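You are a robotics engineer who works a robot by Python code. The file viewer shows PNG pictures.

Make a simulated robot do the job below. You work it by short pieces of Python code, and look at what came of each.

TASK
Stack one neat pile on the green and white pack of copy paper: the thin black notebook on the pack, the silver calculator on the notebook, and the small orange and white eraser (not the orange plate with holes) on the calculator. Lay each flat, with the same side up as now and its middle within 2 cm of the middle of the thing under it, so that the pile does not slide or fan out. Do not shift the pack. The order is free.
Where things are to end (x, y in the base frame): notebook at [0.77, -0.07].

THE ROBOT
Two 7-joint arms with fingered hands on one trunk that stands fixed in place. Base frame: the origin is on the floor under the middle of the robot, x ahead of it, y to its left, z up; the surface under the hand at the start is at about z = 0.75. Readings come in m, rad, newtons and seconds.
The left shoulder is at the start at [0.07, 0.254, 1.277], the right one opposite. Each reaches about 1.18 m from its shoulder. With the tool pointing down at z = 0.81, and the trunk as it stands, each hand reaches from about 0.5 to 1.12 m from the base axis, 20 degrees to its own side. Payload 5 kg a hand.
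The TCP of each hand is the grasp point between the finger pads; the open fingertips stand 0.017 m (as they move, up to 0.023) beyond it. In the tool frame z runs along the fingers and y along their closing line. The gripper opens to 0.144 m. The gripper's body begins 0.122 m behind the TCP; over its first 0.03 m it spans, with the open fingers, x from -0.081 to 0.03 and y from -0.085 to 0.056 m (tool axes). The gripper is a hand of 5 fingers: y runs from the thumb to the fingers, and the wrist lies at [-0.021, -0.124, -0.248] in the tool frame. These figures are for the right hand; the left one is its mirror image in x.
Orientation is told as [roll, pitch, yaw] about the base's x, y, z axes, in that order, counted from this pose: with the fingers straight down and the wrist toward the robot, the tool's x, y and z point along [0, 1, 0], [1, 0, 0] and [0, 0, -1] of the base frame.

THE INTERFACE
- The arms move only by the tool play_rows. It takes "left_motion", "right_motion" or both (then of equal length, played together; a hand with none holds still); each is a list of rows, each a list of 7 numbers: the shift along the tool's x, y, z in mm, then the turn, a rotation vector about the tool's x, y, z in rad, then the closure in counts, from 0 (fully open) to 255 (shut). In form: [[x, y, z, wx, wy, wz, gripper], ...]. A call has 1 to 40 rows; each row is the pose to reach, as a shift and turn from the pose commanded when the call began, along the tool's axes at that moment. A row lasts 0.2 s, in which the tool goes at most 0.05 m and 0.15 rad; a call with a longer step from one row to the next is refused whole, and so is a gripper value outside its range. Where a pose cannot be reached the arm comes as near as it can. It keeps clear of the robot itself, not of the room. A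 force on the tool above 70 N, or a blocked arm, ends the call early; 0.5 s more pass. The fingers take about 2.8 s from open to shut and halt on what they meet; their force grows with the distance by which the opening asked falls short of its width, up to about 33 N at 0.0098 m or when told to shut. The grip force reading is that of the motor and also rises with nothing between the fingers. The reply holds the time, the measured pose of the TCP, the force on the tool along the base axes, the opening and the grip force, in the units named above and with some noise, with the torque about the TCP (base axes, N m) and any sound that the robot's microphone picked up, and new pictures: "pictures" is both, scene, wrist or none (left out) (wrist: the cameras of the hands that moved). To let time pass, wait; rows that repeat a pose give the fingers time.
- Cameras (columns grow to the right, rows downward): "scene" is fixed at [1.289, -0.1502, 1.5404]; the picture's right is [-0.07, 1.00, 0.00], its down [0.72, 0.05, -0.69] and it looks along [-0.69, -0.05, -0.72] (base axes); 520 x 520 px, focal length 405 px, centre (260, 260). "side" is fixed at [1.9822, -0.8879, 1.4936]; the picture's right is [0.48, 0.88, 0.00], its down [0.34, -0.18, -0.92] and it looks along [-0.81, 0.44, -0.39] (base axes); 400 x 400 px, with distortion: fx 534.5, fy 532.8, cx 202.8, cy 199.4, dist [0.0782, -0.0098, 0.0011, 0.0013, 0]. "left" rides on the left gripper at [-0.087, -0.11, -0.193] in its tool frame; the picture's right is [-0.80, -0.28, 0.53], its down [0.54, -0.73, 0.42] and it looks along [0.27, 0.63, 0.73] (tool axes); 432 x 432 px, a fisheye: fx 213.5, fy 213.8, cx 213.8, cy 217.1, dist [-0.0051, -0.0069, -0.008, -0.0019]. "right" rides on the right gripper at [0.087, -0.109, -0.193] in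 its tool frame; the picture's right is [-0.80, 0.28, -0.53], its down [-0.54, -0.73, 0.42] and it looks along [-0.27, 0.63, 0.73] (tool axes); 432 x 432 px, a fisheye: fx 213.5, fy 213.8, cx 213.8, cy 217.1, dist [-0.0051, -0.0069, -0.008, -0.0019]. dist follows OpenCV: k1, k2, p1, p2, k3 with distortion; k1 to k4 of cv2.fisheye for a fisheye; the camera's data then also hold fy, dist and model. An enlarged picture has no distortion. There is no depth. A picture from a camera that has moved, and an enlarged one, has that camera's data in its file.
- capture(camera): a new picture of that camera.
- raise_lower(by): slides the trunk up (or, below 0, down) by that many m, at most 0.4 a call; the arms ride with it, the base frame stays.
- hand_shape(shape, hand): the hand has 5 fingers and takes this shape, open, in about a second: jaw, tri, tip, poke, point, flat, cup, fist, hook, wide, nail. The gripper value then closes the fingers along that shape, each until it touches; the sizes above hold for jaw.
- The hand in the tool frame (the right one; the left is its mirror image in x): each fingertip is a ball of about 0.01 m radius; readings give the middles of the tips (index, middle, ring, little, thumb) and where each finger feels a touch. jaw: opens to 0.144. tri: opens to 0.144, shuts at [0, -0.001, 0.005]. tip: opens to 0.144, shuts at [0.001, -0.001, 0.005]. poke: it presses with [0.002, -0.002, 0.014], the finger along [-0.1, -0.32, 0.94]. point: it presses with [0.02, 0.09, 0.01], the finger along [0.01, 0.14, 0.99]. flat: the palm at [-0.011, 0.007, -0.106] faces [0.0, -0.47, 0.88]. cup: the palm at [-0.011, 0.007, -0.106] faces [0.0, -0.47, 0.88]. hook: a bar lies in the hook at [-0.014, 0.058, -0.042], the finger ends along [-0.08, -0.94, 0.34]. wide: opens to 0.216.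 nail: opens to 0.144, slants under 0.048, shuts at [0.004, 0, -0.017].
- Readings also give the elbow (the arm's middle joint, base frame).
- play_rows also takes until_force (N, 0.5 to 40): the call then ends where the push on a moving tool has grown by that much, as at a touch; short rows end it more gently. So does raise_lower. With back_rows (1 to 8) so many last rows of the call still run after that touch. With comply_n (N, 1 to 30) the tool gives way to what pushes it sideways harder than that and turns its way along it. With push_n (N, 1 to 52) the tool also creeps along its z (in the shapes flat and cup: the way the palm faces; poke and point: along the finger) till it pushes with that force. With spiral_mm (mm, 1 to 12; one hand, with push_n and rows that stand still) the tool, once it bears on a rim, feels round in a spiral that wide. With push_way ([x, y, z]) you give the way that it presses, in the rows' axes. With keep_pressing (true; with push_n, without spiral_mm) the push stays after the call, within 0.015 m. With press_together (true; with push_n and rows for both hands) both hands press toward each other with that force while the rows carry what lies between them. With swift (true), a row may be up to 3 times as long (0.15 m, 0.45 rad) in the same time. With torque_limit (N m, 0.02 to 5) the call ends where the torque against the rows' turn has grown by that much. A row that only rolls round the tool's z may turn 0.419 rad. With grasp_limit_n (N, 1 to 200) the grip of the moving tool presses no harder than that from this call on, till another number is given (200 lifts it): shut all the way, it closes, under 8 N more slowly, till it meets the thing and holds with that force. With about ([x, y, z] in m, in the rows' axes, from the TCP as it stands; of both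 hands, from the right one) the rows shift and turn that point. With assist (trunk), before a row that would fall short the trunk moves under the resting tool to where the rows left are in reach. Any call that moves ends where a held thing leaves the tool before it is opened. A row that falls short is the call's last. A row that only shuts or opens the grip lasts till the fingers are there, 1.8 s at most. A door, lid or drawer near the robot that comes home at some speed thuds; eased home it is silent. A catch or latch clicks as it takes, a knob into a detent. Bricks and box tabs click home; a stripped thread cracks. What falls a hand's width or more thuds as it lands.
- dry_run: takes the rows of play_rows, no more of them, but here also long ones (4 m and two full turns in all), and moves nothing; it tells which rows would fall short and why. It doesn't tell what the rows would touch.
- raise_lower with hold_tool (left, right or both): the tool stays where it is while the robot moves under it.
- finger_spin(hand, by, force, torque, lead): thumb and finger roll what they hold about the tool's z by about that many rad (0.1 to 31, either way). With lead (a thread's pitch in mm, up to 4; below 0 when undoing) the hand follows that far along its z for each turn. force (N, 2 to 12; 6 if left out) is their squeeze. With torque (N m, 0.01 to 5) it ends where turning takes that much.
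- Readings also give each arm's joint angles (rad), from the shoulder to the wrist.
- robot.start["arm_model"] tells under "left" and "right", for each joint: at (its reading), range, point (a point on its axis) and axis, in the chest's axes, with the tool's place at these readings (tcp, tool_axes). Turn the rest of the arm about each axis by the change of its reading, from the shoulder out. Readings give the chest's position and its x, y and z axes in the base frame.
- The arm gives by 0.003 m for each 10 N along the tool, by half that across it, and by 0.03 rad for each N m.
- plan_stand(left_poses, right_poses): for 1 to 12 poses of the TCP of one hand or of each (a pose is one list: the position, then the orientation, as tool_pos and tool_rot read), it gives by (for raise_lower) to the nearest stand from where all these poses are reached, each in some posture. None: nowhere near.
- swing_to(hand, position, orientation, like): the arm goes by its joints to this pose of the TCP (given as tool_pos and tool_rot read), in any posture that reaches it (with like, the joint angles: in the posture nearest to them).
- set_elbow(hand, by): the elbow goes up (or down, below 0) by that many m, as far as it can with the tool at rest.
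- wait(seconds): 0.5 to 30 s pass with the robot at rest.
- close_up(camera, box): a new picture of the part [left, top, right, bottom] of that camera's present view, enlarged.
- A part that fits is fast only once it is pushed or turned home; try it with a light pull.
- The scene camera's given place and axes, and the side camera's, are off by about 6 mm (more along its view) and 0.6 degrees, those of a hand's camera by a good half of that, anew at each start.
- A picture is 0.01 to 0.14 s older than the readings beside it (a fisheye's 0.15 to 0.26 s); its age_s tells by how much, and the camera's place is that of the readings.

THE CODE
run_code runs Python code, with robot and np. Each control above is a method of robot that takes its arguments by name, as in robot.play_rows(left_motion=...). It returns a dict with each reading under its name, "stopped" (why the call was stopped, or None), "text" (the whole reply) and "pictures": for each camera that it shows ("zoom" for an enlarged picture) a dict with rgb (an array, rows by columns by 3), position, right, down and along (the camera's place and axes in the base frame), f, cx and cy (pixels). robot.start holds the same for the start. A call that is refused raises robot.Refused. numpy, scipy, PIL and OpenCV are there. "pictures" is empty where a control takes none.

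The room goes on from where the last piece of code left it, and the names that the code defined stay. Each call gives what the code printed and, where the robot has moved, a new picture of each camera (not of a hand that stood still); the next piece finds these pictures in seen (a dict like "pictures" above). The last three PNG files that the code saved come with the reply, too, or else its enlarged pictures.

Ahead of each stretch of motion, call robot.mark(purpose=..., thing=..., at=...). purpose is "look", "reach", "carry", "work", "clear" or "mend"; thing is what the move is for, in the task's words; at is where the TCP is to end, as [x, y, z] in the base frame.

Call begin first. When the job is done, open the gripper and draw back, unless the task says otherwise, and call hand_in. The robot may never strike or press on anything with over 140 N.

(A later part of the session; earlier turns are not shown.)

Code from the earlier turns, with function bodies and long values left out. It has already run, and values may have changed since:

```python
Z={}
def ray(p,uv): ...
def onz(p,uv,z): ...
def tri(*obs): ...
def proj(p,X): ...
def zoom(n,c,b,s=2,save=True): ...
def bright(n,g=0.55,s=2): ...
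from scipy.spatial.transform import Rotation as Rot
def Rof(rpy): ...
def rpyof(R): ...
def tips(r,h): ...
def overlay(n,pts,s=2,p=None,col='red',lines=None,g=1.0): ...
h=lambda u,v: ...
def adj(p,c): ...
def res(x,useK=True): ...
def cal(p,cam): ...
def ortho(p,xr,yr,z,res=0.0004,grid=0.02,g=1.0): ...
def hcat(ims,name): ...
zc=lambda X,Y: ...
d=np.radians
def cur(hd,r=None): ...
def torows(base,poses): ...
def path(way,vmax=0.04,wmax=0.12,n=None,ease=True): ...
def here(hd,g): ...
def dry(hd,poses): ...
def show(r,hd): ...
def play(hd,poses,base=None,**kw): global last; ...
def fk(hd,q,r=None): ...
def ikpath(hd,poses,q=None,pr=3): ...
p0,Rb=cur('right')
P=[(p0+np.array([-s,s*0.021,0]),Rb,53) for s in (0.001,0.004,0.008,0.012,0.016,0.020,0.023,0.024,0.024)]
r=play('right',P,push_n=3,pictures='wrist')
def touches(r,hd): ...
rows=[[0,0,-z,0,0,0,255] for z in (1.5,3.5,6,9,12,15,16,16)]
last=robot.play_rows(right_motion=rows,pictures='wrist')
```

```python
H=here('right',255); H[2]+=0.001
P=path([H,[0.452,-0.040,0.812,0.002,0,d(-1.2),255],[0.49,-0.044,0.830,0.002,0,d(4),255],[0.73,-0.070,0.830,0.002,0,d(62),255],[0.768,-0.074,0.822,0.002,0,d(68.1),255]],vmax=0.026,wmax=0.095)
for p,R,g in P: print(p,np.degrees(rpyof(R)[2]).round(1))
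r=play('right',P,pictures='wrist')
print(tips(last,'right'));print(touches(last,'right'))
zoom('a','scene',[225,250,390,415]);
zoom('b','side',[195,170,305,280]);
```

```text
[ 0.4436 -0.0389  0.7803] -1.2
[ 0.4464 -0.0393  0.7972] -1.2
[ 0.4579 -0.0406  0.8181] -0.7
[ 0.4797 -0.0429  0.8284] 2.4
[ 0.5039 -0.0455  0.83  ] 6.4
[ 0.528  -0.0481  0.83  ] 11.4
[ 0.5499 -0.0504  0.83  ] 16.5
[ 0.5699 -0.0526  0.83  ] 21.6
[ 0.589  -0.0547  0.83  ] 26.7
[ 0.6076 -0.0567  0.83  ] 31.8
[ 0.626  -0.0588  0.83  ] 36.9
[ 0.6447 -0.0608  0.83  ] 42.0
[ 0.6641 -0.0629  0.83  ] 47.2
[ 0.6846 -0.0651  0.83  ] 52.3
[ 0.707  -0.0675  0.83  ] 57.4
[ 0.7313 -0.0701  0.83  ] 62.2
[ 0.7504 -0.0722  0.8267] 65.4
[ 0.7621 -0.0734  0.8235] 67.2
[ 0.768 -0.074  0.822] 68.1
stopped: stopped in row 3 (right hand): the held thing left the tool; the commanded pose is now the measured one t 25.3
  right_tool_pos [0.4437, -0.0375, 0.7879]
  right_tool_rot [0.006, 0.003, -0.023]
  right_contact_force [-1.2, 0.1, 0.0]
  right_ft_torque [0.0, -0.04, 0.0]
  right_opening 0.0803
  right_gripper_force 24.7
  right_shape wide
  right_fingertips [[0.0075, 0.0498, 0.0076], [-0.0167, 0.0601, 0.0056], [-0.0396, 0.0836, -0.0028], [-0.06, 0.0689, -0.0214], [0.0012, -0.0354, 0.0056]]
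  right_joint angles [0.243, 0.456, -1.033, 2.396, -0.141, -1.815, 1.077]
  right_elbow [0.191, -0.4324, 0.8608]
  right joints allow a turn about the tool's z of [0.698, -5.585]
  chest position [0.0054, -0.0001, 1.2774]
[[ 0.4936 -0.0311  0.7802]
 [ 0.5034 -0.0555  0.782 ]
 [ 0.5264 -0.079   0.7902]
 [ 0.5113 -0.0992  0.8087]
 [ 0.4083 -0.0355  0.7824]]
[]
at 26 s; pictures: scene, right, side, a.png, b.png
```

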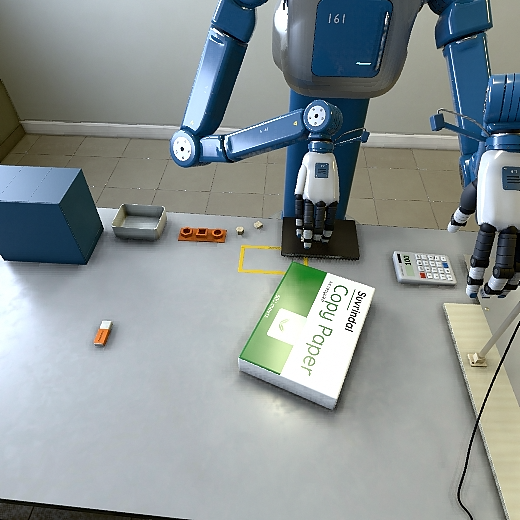

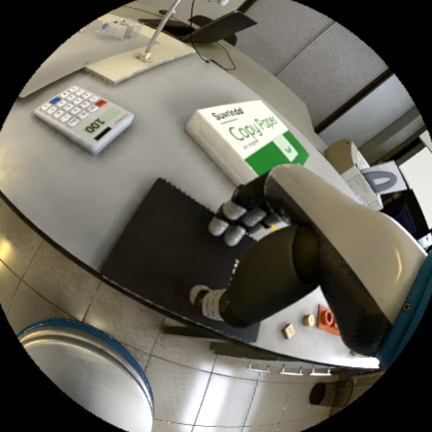

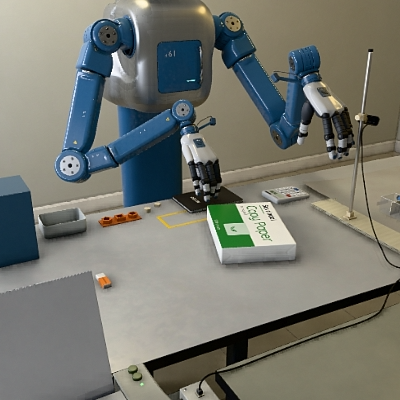

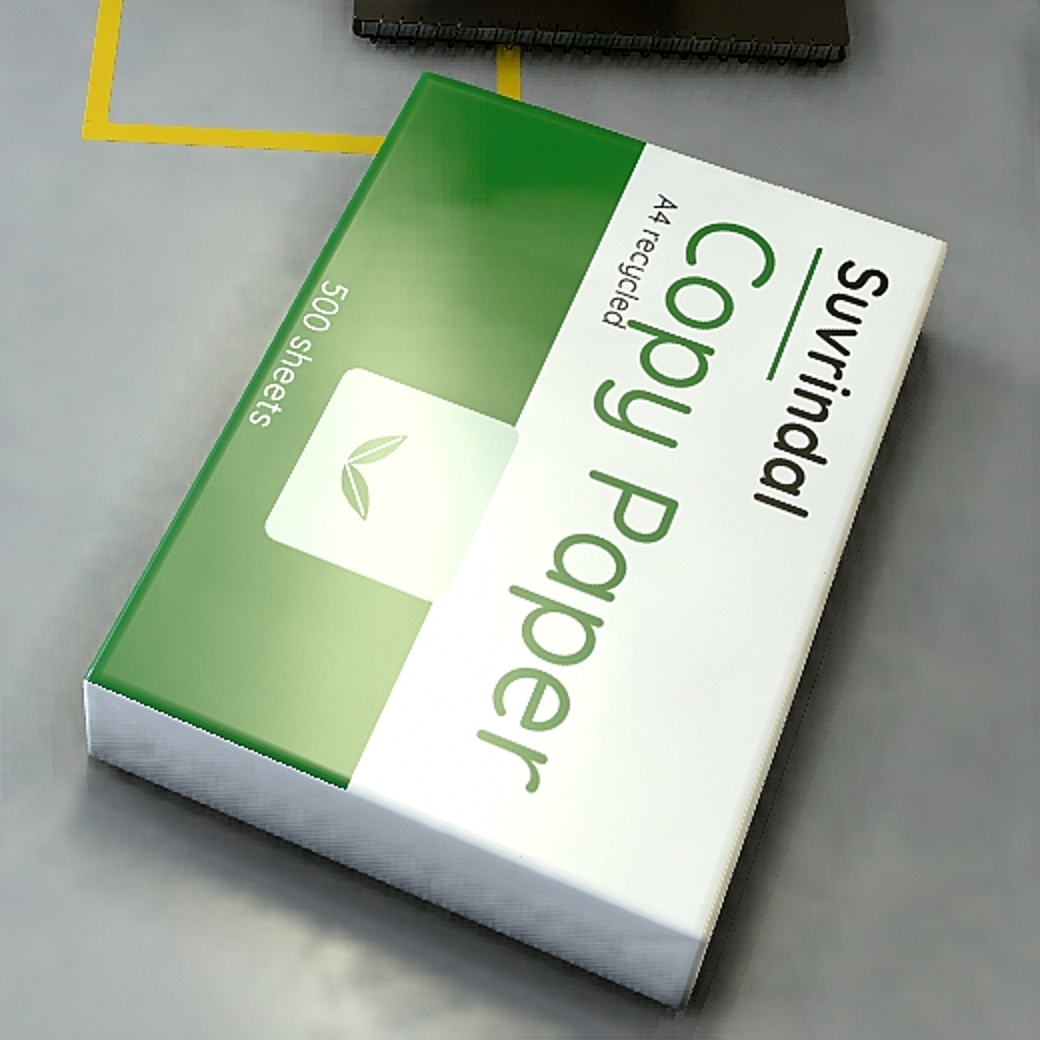

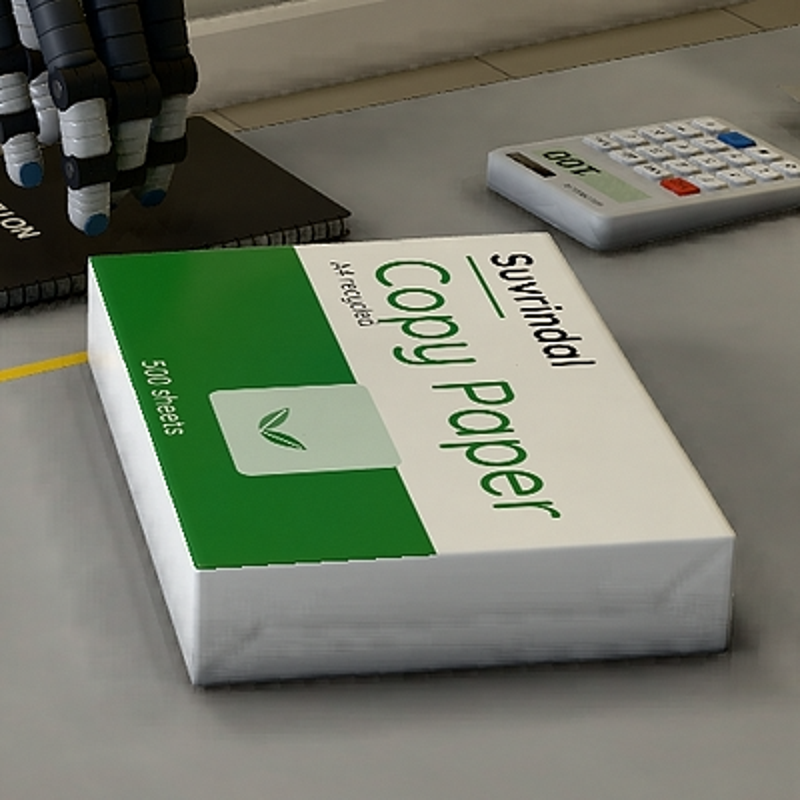

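```python
zoom('a','scene',[277,190,365,278],save=False)
hcat([ortho(cal(seen['right'],'right'),(0.32,0.60),(-0.18,0.10),0.7625,0.0004,g=0.6),ortho(cal(Z['a'],'scene'),(0.32,0.60),(-0.18,0.10),0.7625,0.0004,g=0.6)],'o1.png')
print(last['text'][-400:])
H=here('right',53)
Pr=path([H,[0.462,-0.039,0.785,0,-0.02,d(-1.2),53],[0.462,-0.039,0.757,0,-0.02,d(-1.2),53],[0.405,-0.039,0.753,0,-0.07,d(-1.2),53],[0.42,-0.039,0.79,0,0,d(-1.2),53],[0.47,-0.042,0.835,0,0.03,d(2),53],[0.768,-0.074,0.83,0,0.03,d(68),53]],0.05,0.15)
dry('right',Pr); ikpath('right',Pr,pr=1)
for lean in (30,40):
    H=here('left',0)
    Pl=path([H,[0.55,0.18,0.93,0,d(-lean*0.4),d(-35),0],[0.36,0.07,0.81,0,d(-lean),d(-90),0],[0.345,0.04,0.77,0,d(-lean),d(-90),0]],0.05,0.15)
    print(Pl[-1][1])
    dry('left',Pl); ikpath('left',Pl)
```

```text
-0.141, -1.815, 1.077]
right_elbow: [0.191, -0.4324, 0.8608]
right joints allow a turn about the tool's z of: [0.698, -5.585]
trunk travel left (down, up): [-0.375, 0.565]
chest position: [0.0054, -0.0001, 1.2774]
chest axes: [[1.0, 0.0001, -0.004], [-0.0001, 1.0, -0.0001], [0.004, 0.0001, 1.0]]
stopped in row 3 (right hand): the held thing left the tool; the commanded pose is now the measured one
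right 15 every row is in reach
right fingertips at the last pose, as now bent (base frame): [[0.762, -0.067, 0.826], [0.785, -0.074, 0.826], [0.816, -0.059, 0.831], [0.829, -0.085, 0.848], [0.757, -0.101, 0.828]]
0 [ 0.461 -0.039  0.786] elbow [ 0.197 -0.434  0.865] wrist [ 0.331 -0.057  1.032] [ 0.26  0.46 -1.02  2.36 -0.13 -1.77  1.07] 0.0
1 [ 0.458 -0.039  0.756] elbow [ 0.182 -0.443  0.864] wrist [ 0.327 -0.057  1.001] [ 0.23  0.48 -1.04  2.32 -0.17 -1.7   1.1 ] 0.0
2 [ 0.408 -0.039  0.753] elbow [ 0.148 -0.453  0.861] wrist [ 0.267 -0.057  0.992] [ 0.15  0.51 -1.13  2.38 -0.32 -1.71  1.14] 0.0
3 [ 0.423 -0.039  0.795] elbow [ 0.181 -0.432  0.859] wrist [ 0.3   -0.058  1.044] [ 0.22  0.46 -1.04  2.43 -0.16 -1.84  1.07] 0.0
4 [ 0.457 -0.041  0.83 ] elbow [ 0.219 -0.42   0.867] wrist [ 0.34  -0.064  1.082] [ 0.3   0.43 -0.96  2.42 -0.02 -1.89  1.  ] 0.0
5 [ 0.505 -0.045  0.835] elbow [ 0.245 -0.43   0.881] wrist [ 0.391 -0.077  1.087] [ 0.37  0.45 -0.89  2.35  0.11 -1.8   0.91] 0.0
6 [ 0.554 -0.049  0.835] elbow [ 0.269 -0.444  0.9  ] wrist [ 0.444 -0.095  1.087] [ 0.43  0.48 -0.84  2.26  0.25 -1.67  0.79] 0.0
7 [ 0.599 -0.053  0.835] elbow [ 0.291 -0.457  0.919] wrist [ 0.498 -0.115  1.086] [ 0.5   0.51 -0.81  2.15  0.4  -1.54  0.64] 0.0
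8 [ 0.637 -0.057  0.834] elbow [ 0.311 -0.466  0.938] wrist [ 0.546 -0.133  1.086] [ 0.56  0.53 -0.8   2.05  0.54 -1.43  0.47] 0.0
9 [ 0.67  -0.061  0.833] elbow [ 0.33  -0.47   0.955] wrist [ 0.591 -0.15   1.085] [ 0.62  0.54 -0.81  1.94  0.69 -1.34  0.28] 0.0
10 [ 0.7   -0.065  0.833] elbow [ 0.35  -0.47   0.972] wrist [ 0.635 -0.164  1.084] [ 0.68  0.54 -0.82  1.83  0.83 -1.27  0.07] 0.0
11 [ 0.728 -0.068  0.832] elbow [ 0.37  -0.465  0.987] wrist [ 0.679 -0.176  1.083] [ 0.74  0.52 -0.83  1.71  0.98 -1.24 -0.14] 0.0
12 [ 0.749 -0.071  0.831] elbow [ 0.386 -0.456  0.999] wrist [ 0.713 -0.184  1.083] [ 0.79  0.5  -0.84  1.6   1.09 -1.23 -0.33] 0.0
13 [ 0.762 -0.073  0.83 ] elbow [ 0.396 -0.449  1.005] wrist [ 0.734 -0.188  1.082] [ 0.82  0.49 -0.84  1.54  1.15 -1.24 -0.44] 0.0
14 [ 0.768 -0.074  0.83 ] elbow [ 0.401 -0.445  1.009] wrist [ 0.744 -0.19   1.082] [ 0.83  0.48 -0.84  1.5   1.18 -1.25 -0.5 ] 0.0
[[ 1.     0.     0.   ]
 [ 0.    -0.866 -0.5  ]
 [ 0.     0.5   -0.866]]
left 16 every row is in reach
left fingertips at the last pose, as now bent (base frame): [[0.336, -0.032, 0.805], [0.361, -0.033, 0.805], [0.384, -0.031, 0.811], [0.406, -0.016, 0.832], [0.345, 0.111, 0.725]]
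0 [0.723 0.199 0.986] elbow [0.342 0.383 0.918] wrist [0.596 0.226 1.232] [ 0.57  0.3  -0.29  2.04  0.3  -1.85  0.37] 0.0
3 [0.607 0.19  0.952] elbow [0.217 0.438 0.872] wrist [0.471 0.27  1.181] [ 0.27  0.42 -0.18  2.35  0.53 -1.66  0.17] 0.0
6 [0.511 0.17  0.913] elbow [0.084 0.49  0.872] wrist [0.396 0.318 1.119] [-0.05  0.53 -0.05  2.46  0.88 -1.34 -0.18] 0.0
9 [0.443 0.14  0.881] elbow [0.027 0.525 0.896] wrist [0.385 0.344 1.061] [-0.2   0.62 -0.04  2.4   1.3  -1.17 -0.65] 0.0
12 [0.37  0.081 0.823] elbow [0.014 0.513 0.89 ] wrist [0.388 0.313 0.977] [-0.23  0.6  -0.2   2.27  1.54 -1.21 -1.08] 0.0
15 [0.345 0.04  0.77 ] elbow [-0.009  0.483  0.875] wrist [0.366 0.272 0.923] [-0.27  0.53 -0.3   2.22  1.44 -1.16 -1.16] 0.0
[[ 1.      0.      0.    ]
 [ 0.     -0.766  -0.6428]
 [ 0.      0.6428 -0.766 ]]
left 16 every row is in reach
left fingertips at the last pose, as now bent (base frame): [[0.336, -0.025, 0.818], [0.361, -0.026, 0.817], [0.384, -0.023, 0.823], [0.406, -0.004, 0.841], [0.345, 0.102, 0.714]]
0 [0.722 0.199 0.986] elbow [0.34  0.383 0.918] wrist [0.595 0.226 1.232] [ 0.57  0.3  -0.29  2.05  0.3  -1.85  0.37] 0.0
3 [0.608 0.19  0.952] elbow [0.203 0.442 0.869] wrist [0.462 0.274 1.174] [ 0.24  0.42 -0.17  2.36  0.53 -1.6   0.17] 0.0
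6 [0.512 0.17  0.913] elbow [0.054 0.5   0.878] wrist [0.384 0.33  1.102] [-0.12  0.55 -0.02  2.46  0.92 -1.2  -0.23] 0.0
9 [0.445 0.141 0.882] elbow [0.    0.542 0.913] wrist [0.377 0.365 1.033] [-0.28  0.66 -0.01  2.36  1.45 -1.   -0.8 ] 0.0
12 [0.371 0.083 0.825] elbow [-0.003  0.518  0.896] wrist [0.389 0.337 0.936] [-0.27  0.61 -0.18  2.19  1.76 -1.15 -1.28] 0.0
15 [0.345 0.04  0.77 ] elbow [-0.022  0.487  0.88 ] wrist [0.366 0.295 0.88 ] [-0.31  0.54 -0.27  2.13  1.68 -1.12 -1.37] 0.0
at 29 s; pictures: scene, right, side, o1.png
```

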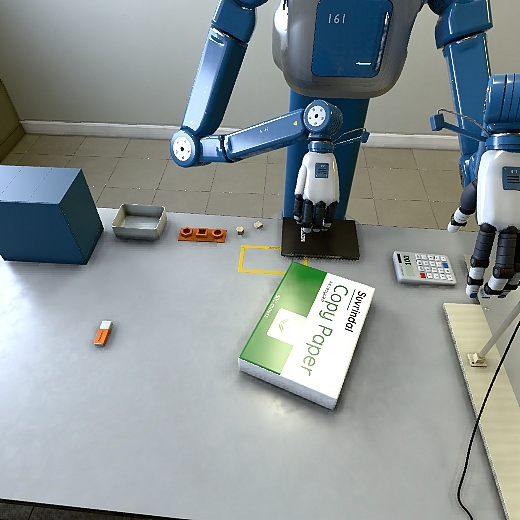

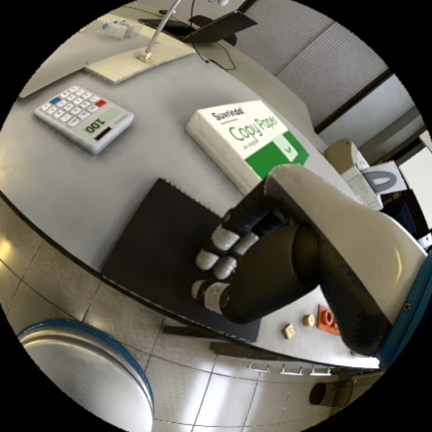

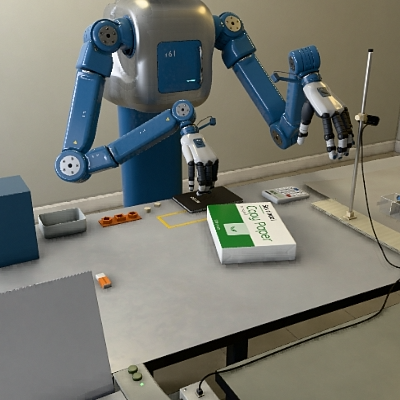

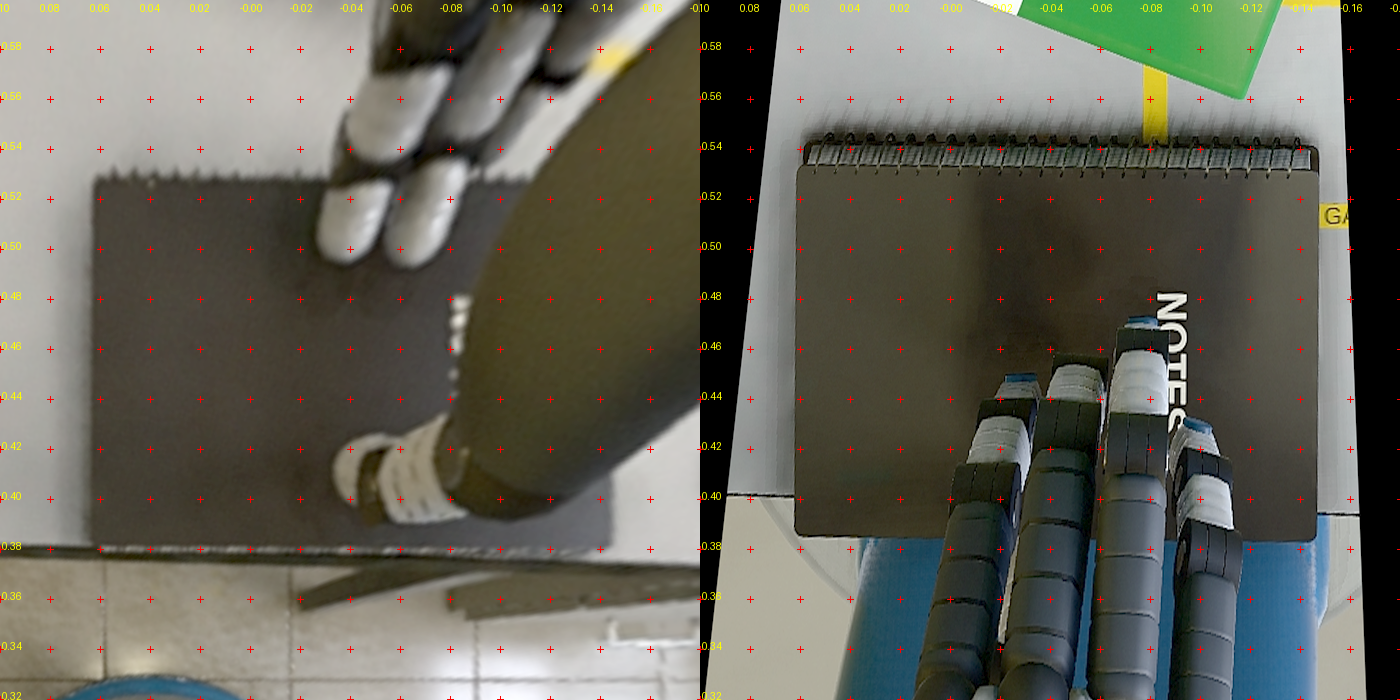

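```python
print('edge',onz(cal(Z['a'],'scene'),(5,171),0.75),onz(cal(Z['a'],'scene'),(515,203),0.75))
robot.mark(purpose='mend',thing='thin black notebook',at=[0.461,-0.040,0.757])
Pl=path([here('left',0),[0.64,0.18,0.975,0,d(-4),d(-10),0],[0.39,0.19,0.865,0,d(-32),d(-85),0]],0.04,0.125)
n=len(Pl)
p0,Rb=cur('right');Rg=Rof([0,-0.02,d(-1.0)])
Pr=[]
for i in range(n):
    a=np.clip((i+1-(n-7))/7,0,1); a=a*a*(3-2*a)
    Pr.append((p0+(np.array([0.461,-0.040,0.773])-p0)*a,Rot.from_rotvec(a*Rot.from_matrix(Rg@Rb.T).as_rotvec()).as_matrix()@Rb,53))
kw=dict(left_motion=torows(cur('left'),Pl),right_motion=torows(cur('right'),Pr))
t=robot.dry_run(**kw)['text'];print(n,t)
if 'every row is in reach' in t:
    last=robot.play_rows(**kw); show(last,'right')
    last=robot.hand_shape(shape='poke',hand='left'); show(last,'left')
    print(tips(last,'right'));print(tips(last,'left'))
```

```text
edge [ 0.3796 -0.1613  0.75  ] [0.3873 0.0909 0.75  ]
17 left hand would fall short: row 7, 8, 9, 10, 11 (row 7: joint 4 at its end (1 is at the shoulder); short by 0.006 m and 0.017 rad; another posture of the arm reaches the last pose; with assist the robot looks for a place from which the rows are in reach)
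left fingertips at the last pose, as now bent (base frame): [[0.387, 0.119, 0.903], [0.412, 0.119, 0.903], [0.435, 0.124, 0.909], [0.455, 0.142, 0.929], [0.384, 0.259, 0.818]]
right fingertips at the last pose, as now bent (base frame): [[0.468, -0.031, 0.769], [0.467, -0.055, 0.768], [0.487, -0.079, 0.774], [0.469, -0.101, 0.791], [0.44, -0.039, 0.769]]
at 29 s; pictures: scene, side
```

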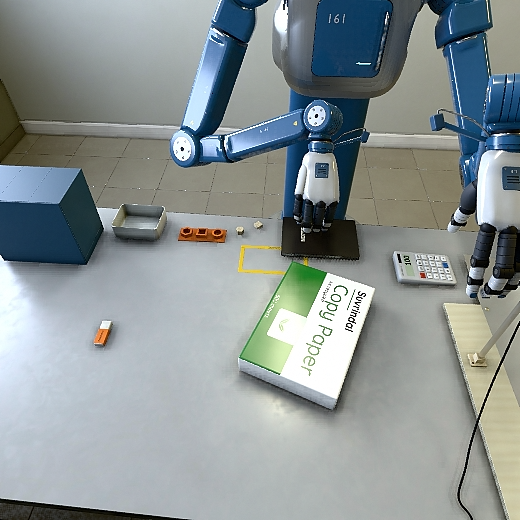

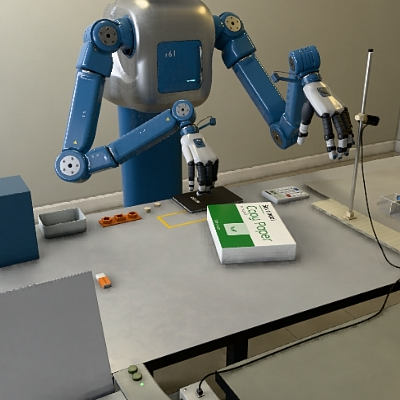

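```python
Pl=path([here('left',0),[0.66,0.18,0.945,0,d(-4),d(-14),0],[0.52,0.185,0.875,0,d(-19),d(-56),0],[0.39,0.19,0.85,0,d(-32),d(-85),0]],0.04,0.125)
n=len(Pl)
Pr=[]
for i in range(n):
    a=np.clip((i+1-(n-7))/7,0,1); a=a*a*(3-2*a)
    Pr.append((p0+(np.array([0.461,-0.040,0.773])-p0)*a,Rot.from_rotvec(a*Rot.from_matrix(Rg@Rb.T).as_rotvec()).as_matrix()@Rb,53))
kw=dict(left_motion=torows(cur('left'),Pl),right_motion=torows(cur('right'),Pr))
ft=np.array(last['left_fingertips'])
print('lowest left tip',[round(float((p+ft@R.T)[:,2].min()),3) for p,R,g in Pl])
t=robot.dry_run(**kw)['text'];print(n,t)
if 'fall short' not in t:
    last=robot.play_rows(**kw); show(last,'right')
    last=robot.hand_shape(shape='poke',hand='left'); show(last,'left')
    print(tips(last,'right'));print(tips(last,'left'))
```

```text
lowest left tip [0.977, 0.965, 0.943, 0.925, 0.908, 0.893, 0.879, 0.866, 0.854, 0.844, 0.833, 0.824, 0.815, 0.808, 0.805, 0.803]
16 every row is in reach
left fingertips at the last pose, as now bent (base frame): [[0.387, 0.119, 0.888], [0.412, 0.119, 0.888], [0.435, 0.124, 0.894], [0.455, 0.142, 0.914], [0.384, 0.259, 0.803]]
right fingertips at the last pose, as now bent (base frame): [[0.468, -0.031, 0.769], [0.467, -0.055, 0.768], [0.487, -0.079, 0.774], [0.469, -0.101, 0.791], [0.44, -0.039, 0.769]]
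stopped: None t 33.7
  right_tool_pos [0.4626, -0.0387, 0.7723]
  right_tool_rot [0.003, -0.019, -0.021]
  right_contact_force [0.3, 0.3, 0.0]
  right_ft_torque [-0.03, 0.03, -0.04]
  right_opening 0.1712
  right_gripper_force 0.1
  right_shape wide
  right_fingertips [[0.0087, 0.0947, -0.0037], [-0.0165, 0.0961, -0.003], [-0.0388, 0.0963, -0.0083], [-0.0617, 0.0911, -0.0346], [-0.0005, -0.0975, -0.0049]]
  right_joint angles [0.243, 0.469, -1.023, 2.349, -0.143, -1.747, 1.079]
  right_elbow [0.192, -0.4388, 0.8615]
  right joints allow a turn about the tool's z of [0.873, -5.411]
  chest position [0.005, 0.0012, 1.2761]
stopped: None t 35.3
  left_tool_pos [0.39, 0.1898, 0.8504]
  left_tool_rot [0.007, -0.56, -1.484]
  left_contact_force [0.9, -0.3, -0.8]
  left_ft_torque [0.0, 0.0, 0.01]
  left_opening 0.0
  left_gripper_force 0.0
  left_shape poke
  left_fingertips [[-0.0036, 0.007, 0.0063], [0.0125, -0.0052, -0.0593], [0.0365, -0.0094, -0.0734], [0.0535, -0.0113, -0.0806], [-0.0156, -0.0011, -0.0539]]
  left_joint angles [-0.356, 0.677, 0.098, 2.239, 1.78, -1.26, -1.194]
  left_elbow [-0.0254, 0.5484, 0.9242]
  chest position [0.0051, 0.0014, 1.2761]
[[ 0.5575 -0.0318  0.7778]
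 [ 0.5584 -0.057   0.7771]
 [ 0.558  -0.0793  0.7823]
 [ 0.5518 -0.1022  0.8084]
 [ 0.3651 -0.037   0.7753]]
[[0.3873 0.1802 0.8488]
 [0.3989 0.2267 0.898 ]
 [0.4218 0.2398 0.9078]
 [0.4382 0.2468 0.913 ]
 [0.3715 0.2178 0.8954]]
at 35 s; pictures: scene, right, left, side
```

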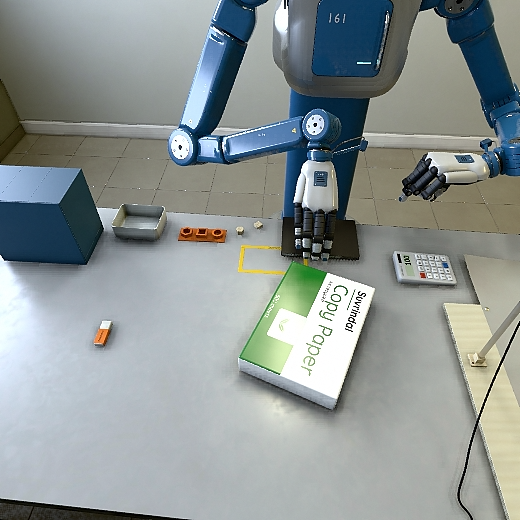

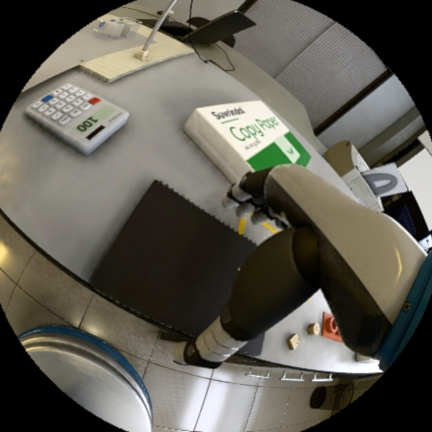

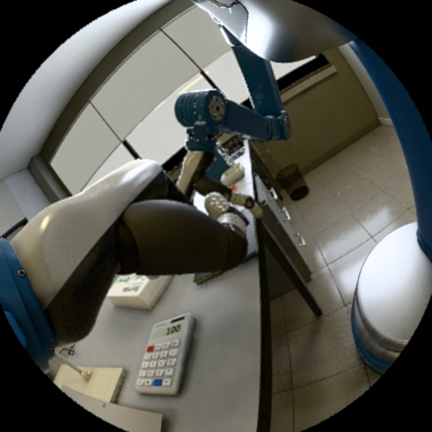

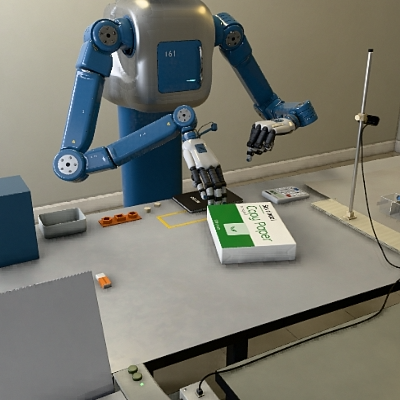

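```python
robot.mark(purpose='mend',thing='thin black notebook',at=[0.405,-0.039,0.753])
def rp(x,y,zmid,pitch): return (np.array([x,y,zmid-0.003+0.096*pitch]),Rof([0,pitch,d(-1.2)]),53)
Pr=[rp(0.4615,-0.0395,0.772,-0.02),rp(0.4605,-0.0395,0.7655,-0.02),rp(0.459,-0.0395,0.7622,-0.02)]
for s in (0.05,0.13,0.24,0.37,0.50,0.63,0.76,0.87,0.95,1.0):
    Pr.append(rp(0.459-0.054*s,-0.0395,0.7617,-0.02-0.04*s))
Pl=path([here('left',0),[0.365,0.11,0.825,0,d(-32),d(-88),0],[0.348,0.051,0.790,0,d(-32),d(-90),0]],n=len(Pr))
kw=dict(left_motion=torows(cur('left'),Pl),right_motion=torows(cur('right'),Pr))
t=robot.dry_run(**kw)['text'];print(t)
if 'fall short' not in t:
    last=robot.play_rows(**kw,pictures='wrist'); show(last,'right'); show(last,'left')
    print(tips(last,'right'));print(touches(last,'right'));print(tips(last,'left'))
    zoom('a','scene',[277,170,377,270],save=False)
    hcat([ortho(cal(last['pictures']['right'],'right'),(0.28,0.56),(-0.18,0.10),0.7625,0.0004,g=0.6),ortho(cal(Z['a'],'scene'),(0.28,0.56),(-0.18,0.10),0.7625,0.0004,g=0.6)],'o1.png')
```

```text
every row is in reach
left fingertips at the last pose, as now bent (base frame): [[0.344, 0.043, 0.788], [0.36, 0.087, 0.837], [0.383, 0.1, 0.845], [0.401, 0.105, 0.85], [0.332, 0.081, 0.834]]
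right fingertips at the last pose, as now bent (base frame): [[0.499, -0.033, 0.764], [0.499, -0.058, 0.763], [0.499, -0.081, 0.768], [0.492, -0.103, 0.794], [0.307, -0.039, 0.753]]
stopped: None t 38.4
  right_tool_pos [0.4037, -0.0407, 0.7552]
  right_tool_rot [-0.003, -0.06, -0.012]
  right_contact_force [0.8, -0.4, 0.3]
  right_ft_torque [0.03, -0.03, -0.03]
  right_opening 0.1724
  right_gripper_force 0.1
  right_shape wide
  right_fingertips [[0.0086, 0.0946, -0.0039], [-0.0148, 0.0965, -0.0036], [-0.0388, 0.0963, -0.0083], [-0.0617, 0.0911, -0.0346], [0.0007, -0.0967, -0.0056]]
  right_touch [[0.0081, 0.0851, -0.0035], None, None, None, None]
  right_joint angles [0.143, 0.51, -1.129, 2.405, -0.319, -1.723, 1.129]
  right_elbow [0.147, -0.4534, 0.8586]
  right joints allow a turn about the tool's z of [1.047, -5.76]
  chest position [0.0031, 0.0006, 1.2776]
stopped: None t 38.4
  left_tool_pos [0.3462, 0.0515, 0.7893]
  left_tool_rot [-0.009, -0.554, -1.576]
  left_contact_force [0.1, -0.4, 0.4]
  left_ft_torque [0.0, 0.0, -0.01]
  left_opening 0.0
  left_gripper_force 0.0
  left_shape poke
  left_fingertips [[-0.0037, 0.0007, 0.0044], [0.0129, -0.0049, -0.0677], [0.0366, -0.0099, -0.0781], [0.0517, -0.0117, -0.088], [-0.009, -0.0058, -0.0578]]
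  left_joint angles [-0.288, 0.531, -0.239, 2.246, 1.494, -1.204, -1.162]
  left_elbow [-0.014, 0.4832, 0.8757]
  left joints allow a turn about the tool's z of [3.491, -1.222]
  chest position [0.0031, 0.0006, 1.2776]
[[ 0.498  -0.0332  0.7647]
 [ 0.4996 -0.0566  0.7646]
 [ 0.4988 -0.0806  0.7694]
 [ 0.4918 -0.1034  0.7954]
 [ 0.3069 -0.0388  0.755 ]]
[array([ 0.4885, -0.0336,  0.7638]), None, None, None, None]
[[0.3424 0.0486 0.786 ]
 [0.3599 0.0912 0.8442]
 [0.3838 0.1006 0.8502]
 [0.399  0.1072 0.8576]
 [0.3379 0.0869 0.8355]]
at 38 s; pictures: scene, right, left, side, o1.png
```

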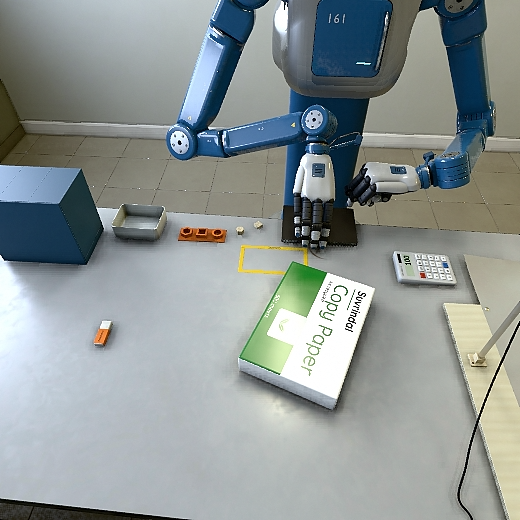

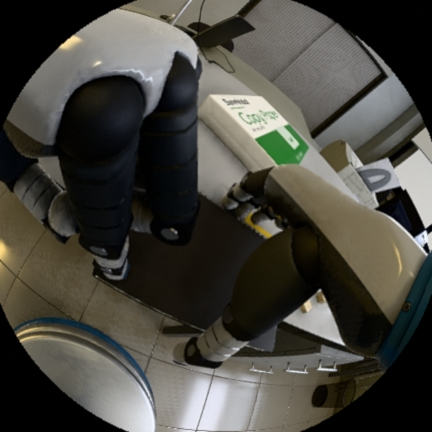

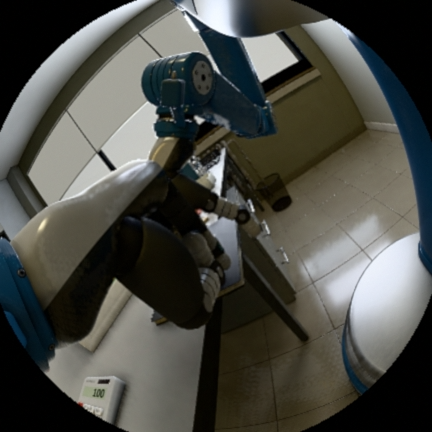

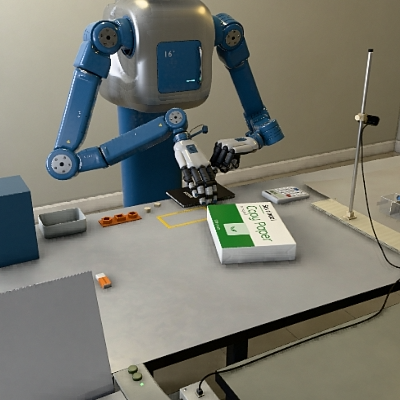

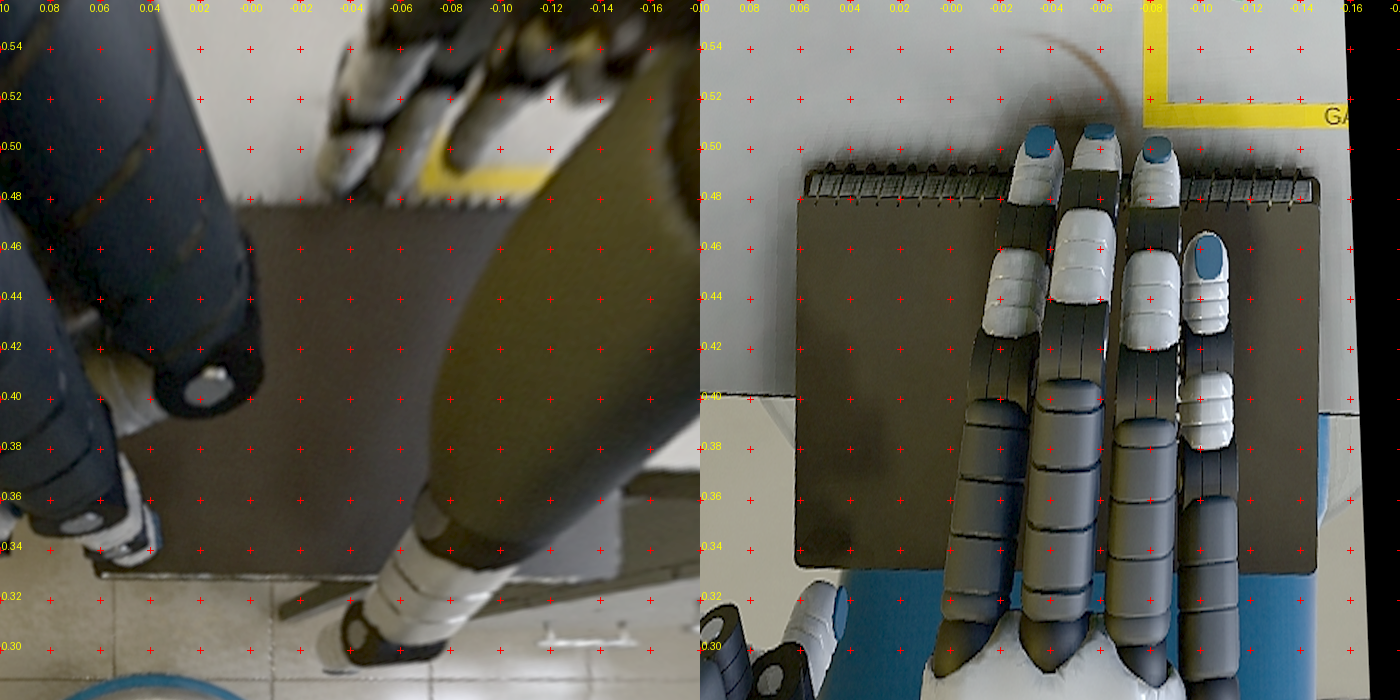

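```python
robot.mark(purpose='mend',thing='thin black notebook',at=[0.348,0.045,0.771])
pl,Rl=cur('left');pr,Rr=cur('right')
Pl=[(pl+np.array(v)*0.001,Rl,0) for v in [(0.5,-2,-3),(1.2,-5,-8),(1.5,-6,-12),(1.5,-6,-14.5),(1.5,-6,-16.3),(1.5,-6,-17.5),(1.5,-6,-18),(1.5,-6,-18)]]
Pr=[(pr+np.array([0.8,0,-2.5])*0.001*min(1,(i+1)/3),Rr,53) for i in range(len(Pl))]
last=robot.play_rows(left_motion=torows(cur('left'),Pl),right_motion=torows(cur('right'),Pr),pictures='wrist'); show(last,'right'); show(last,'left')
print(tips(last,'right'));print(touches(last,'right'));print(tips(last,'left'),touches(last,'left'))
zoom('a','scene',[275,175,365,265]);bright('a')
zoom('b','side',[162,155,238,231]);bright('b')
```

```text
stopped: None t 40.5
  right_tool_pos [0.4047, -0.041, 0.7531]
  right_tool_rot [-0.003, -0.06, -0.012]
  right_contact_force [0.0, 0.1, 1.0]
  right_ft_torque [-0.01, -0.08, 0.01]
  right_opening 0.1721
  right_gripper_force 0.0
  right_shape wide
  right_fingertips [[0.0091, 0.0948, -0.0043], [-0.0159, 0.0961, -0.0027], [-0.0388, 0.0963, -0.0083], [-0.0617, 0.0911, -0.0346], [0.0007, -0.0967, -0.0056]]
  right_touch [None, [-0.0099, 0.0997, 0.0081], None, None, None]
  right_joint angles [0.141, 0.511, -1.129, 2.4, -0.319, -1.716, 1.131]
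  right_elbow [0.144, -0.4539, 0.8601]
  right joints allow a turn about the tool's z of [1.047, -5.76]
  chest position [0.0028, 0.0006, 1.2776]
stopped: None t 40.5
  left_tool_pos [0.3478, 0.0463, 0.7721]
  left_tool_rot [-0.009, -0.554, -1.574]
  left_contact_force [-0.2, -1.1, 1.8]
  left_ft_torque [0.06, 0.04, -0.03]
  left_opening 0.0
  left_gripper_force 0.0
  left_shape poke
  left_fingertips [[-0.003, 0.0015, 0.0051], [0.0129, -0.0049, -0.0677], [0.0366, -0.0099, -0.0781], [0.0517, -0.0117, -0.088], [-0.009, -0.0058, -0.0578]]
  left_touch [[-0.0035, -0.0029, 0.0123], None, None, None, None]
  left_joint angles [-0.286, 0.518, -0.26, 2.211, 1.485, -1.194, -1.194]
  left_elbow [-0.0145, 0.4771, 0.872]
  left joints allow a turn about the tool's z of [3.665, -1.396]
  chest position [0.0028, 0.0006, 1.2776]
[[ 0.4992 -0.033   0.763 ]
 [ 0.5003 -0.058   0.7616]
 [ 0.4998 -0.0809  0.7673]
 [ 0.4928 -0.1037  0.7933]
 [ 0.3079 -0.0391  0.7529]]
[None, array([ 0.5046, -0.0521,  0.751 ]), None, None, None]
[[0.3447 0.0424 0.7686]
 [0.3614 0.086  0.827 ]
 [0.3853 0.0955 0.833 ]
 [0.4005 0.1021 0.8404]
 [0.3394 0.0817 0.8183]] [array([0.3442, 0.0423, 0.7601]), None, None, None, None]
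at 41 s; pictures: scene, left, side, a.png, b.png
```

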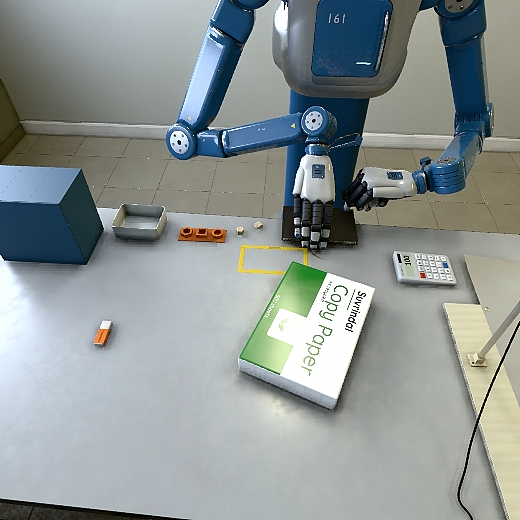

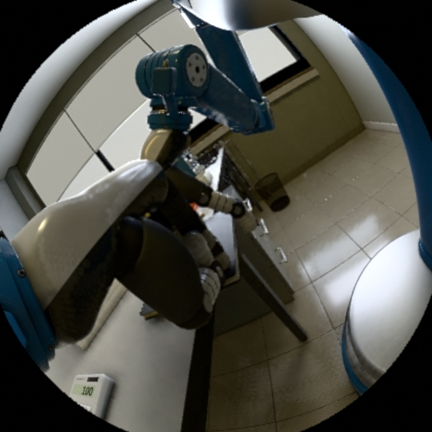

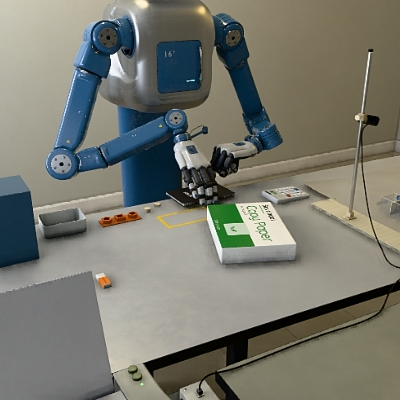

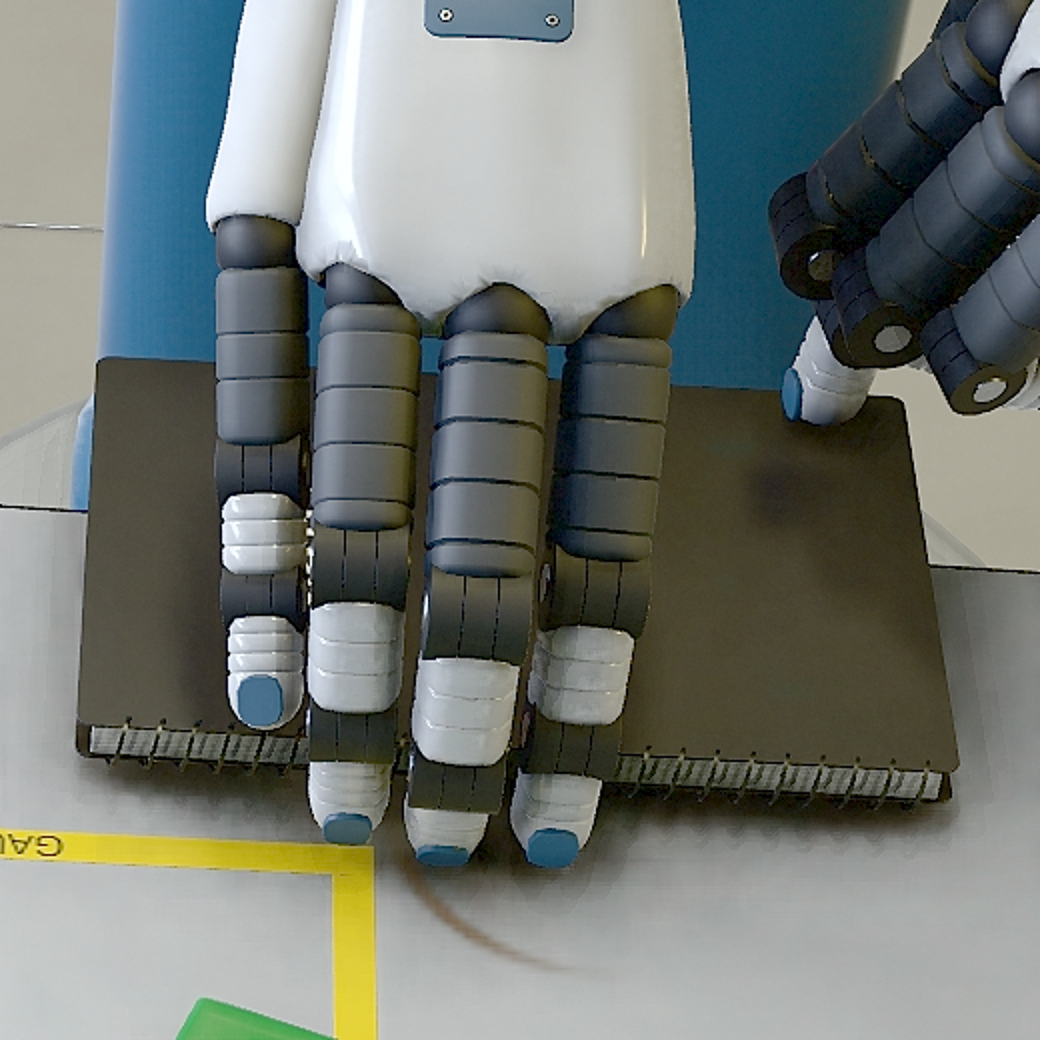

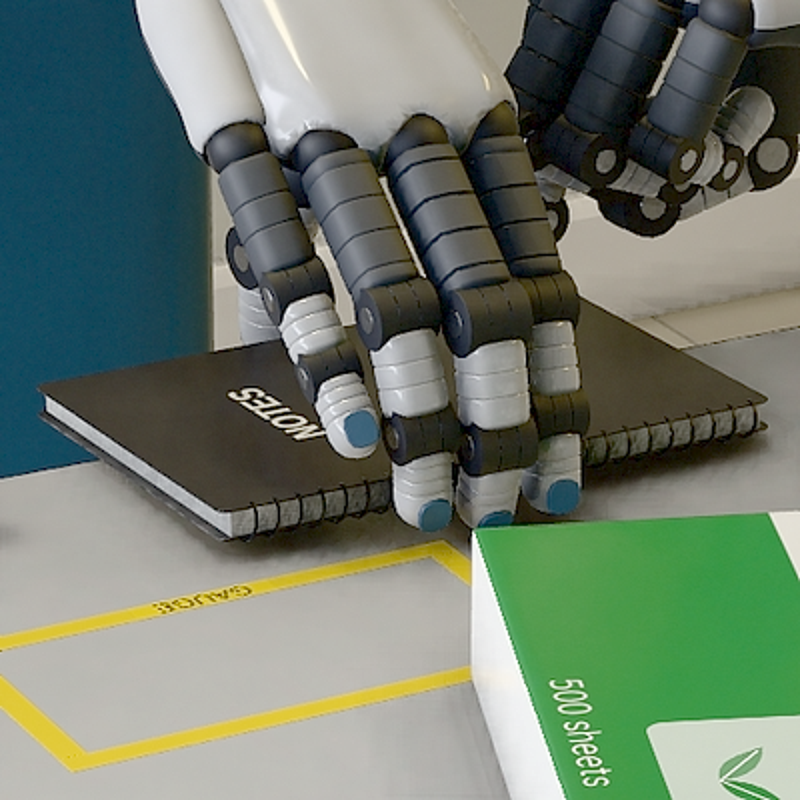

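```python
A=cal(Z['a'],'scene');B=cal(Z['b'],'side')
for a,b in [((76,722),(223,513)),((960,772),(770,398)),((97,356),(35,388))]:
    print(tri((A,h(*a)),(B,h(*b))))
```

```text
(array([ 0.4792, -0.1477,  0.7693]), [0.0006, 0.0006])
(array([0.481 , 0.0608, 0.7685]), [0.0002, 0.0002])
(array([ 0.3309, -0.1464,  0.7604]), [0.0004, 0.0004])
at 41 s; pictures: none, as the robot has not moved
```

```python
pl,Rl=cur('left');pr,Rr=cur('right')
piv=np.array([0,0.096,0.007])
def rabout(dp,dz,g):
    R=Rr@Rot.from_rotvec([dp,0,0]).as_matrix(); return (pr+Rr@piv-R@piv+[0,0,dz],R,g)
Pl=[(pl+[0,0,-z*0.001],Rl,0) for z in (1.2,2.4,3.2,3.3,3.3,3.3,3.3,3.3,3.3,3.3)]
Pr=[rabout(-0.008,0.0002,53),rabout(-0.017,0.0004,53),rabout(-0.023,0.0006,53),rabout(-0.023,0.0006,53),rabout(-0.025,0.0025,64),rabout(-0.026,0.0036,78),rabout(-0.026,0.0038,95),rabout(-0.026,0.0038,255),rabout(-0.026,0.0038,255),rabout(-0.026,0.0038,255)]
last=robot.play_rows(left_motion=torows(cur('left'),Pl),right_motion=torows(cur('right'),Pr),grasp_limit_n=20,pictures='wrist'); show(last,'right'); show(last,'left')
print(tips(last,'right'));print(touches(last,'right'));print(tips(last,'left')[0],touches(last,'left'))
zoom('a','scene',[275,175,365,265]);bright('a')
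zoom('b','side',[162,155,238,231]);bright('b')
```

```text
stopped: None t 43.3
  right_tool_pos [0.4065, -0.041, 0.7547]
  right_tool_rot [-0.006, -0.104, -0.012]
  right_contact_force [0.5, -1.1, 3.6]
  right_mean force [-0.03, -0.57, 4.13]
  right_ft_torque [-0.1, -0.41, 0.02]
  right_opening 0.1574
  right_gripper_force 19.7
  right_shape wide
  right_fingertips [[0.0095, 0.0885, -0.001], [-0.0159, 0.0868, 0.0035], [-0.0386, 0.0875, -0.0021], [-0.0607, 0.0818, -0.028], [0.0, -0.083, 0.0011]]
  right_touch [[0.0098, 0.0813, -0.0128], [-0.0131, 0.0867, 0.0069], [-0.039, 0.0799, -0.0034], None, [-0.0005, -0.0743, -0.0068]]
  right_joint angles [0.136, 0.517, -1.15, 2.402, -0.377, -1.7, 1.14]
  right_elbow [0.1409, -0.4547, 0.8563]
  right joints allow a turn about the tool's z of [1.047, -5.76]
  chest position [0.0026, 0.0006, 1.2776]
stopped: None t 43.3
  left_tool_pos [0.3476, 0.0463, 0.7672]
  left_tool_rot [-0.009, -0.554, -1.574]
  left_contact_force [0.3, 0.3, 0.9]
  left_mean force [0.02, 0.14, 1.2]
  left_ft_torque [0.01, 0.0, -0.01]
  left_opening 0.0
  left_gripper_force 0.0
  left_shape poke
  left_fingertips [[-0.003, 0.0005, 0.0046], [0.0129, -0.0049, -0.0677], [0.0366, -0.0099, -0.0781], [0.0517, -0.0117, -0.088], [-0.009, -0.0058, -0.0578]]
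  left_touch [[-0.0023, -0.0041, 0.0116], None, None, None, None]
  left_joint angles [-0.288, 0.517, -0.264, 2.204, 1.484, -1.19, -1.201]
  left_elbow [-0.014, 0.4773, 0.8724]
  left joints allow a turn about the tool's z of [3.665, -1.396]
  chest position [0.0026, 0.0006, 1.2776]
[[ 0.4945 -0.0325  0.7648]
 [ 0.493  -0.058   0.7603]
 [ 0.4928 -0.0806  0.7661]
 [ 0.4842 -0.1025  0.7914]
 [ 0.3241 -0.04    0.745 ]]
[array([ 0.4862, -0.0321,  0.7758]), array([ 0.4933, -0.0552,  0.7569]), array([ 0.4851, -0.0809,  0.7666]), None, array([ 0.3319, -0.0406,  0.7538])]
[0.3445 0.0435 0.7636] [array([0.3452, 0.0437, 0.7552]), None, None, None, None]
at 43 s; pictures: scene, right, left, side, a.png, b.png
```

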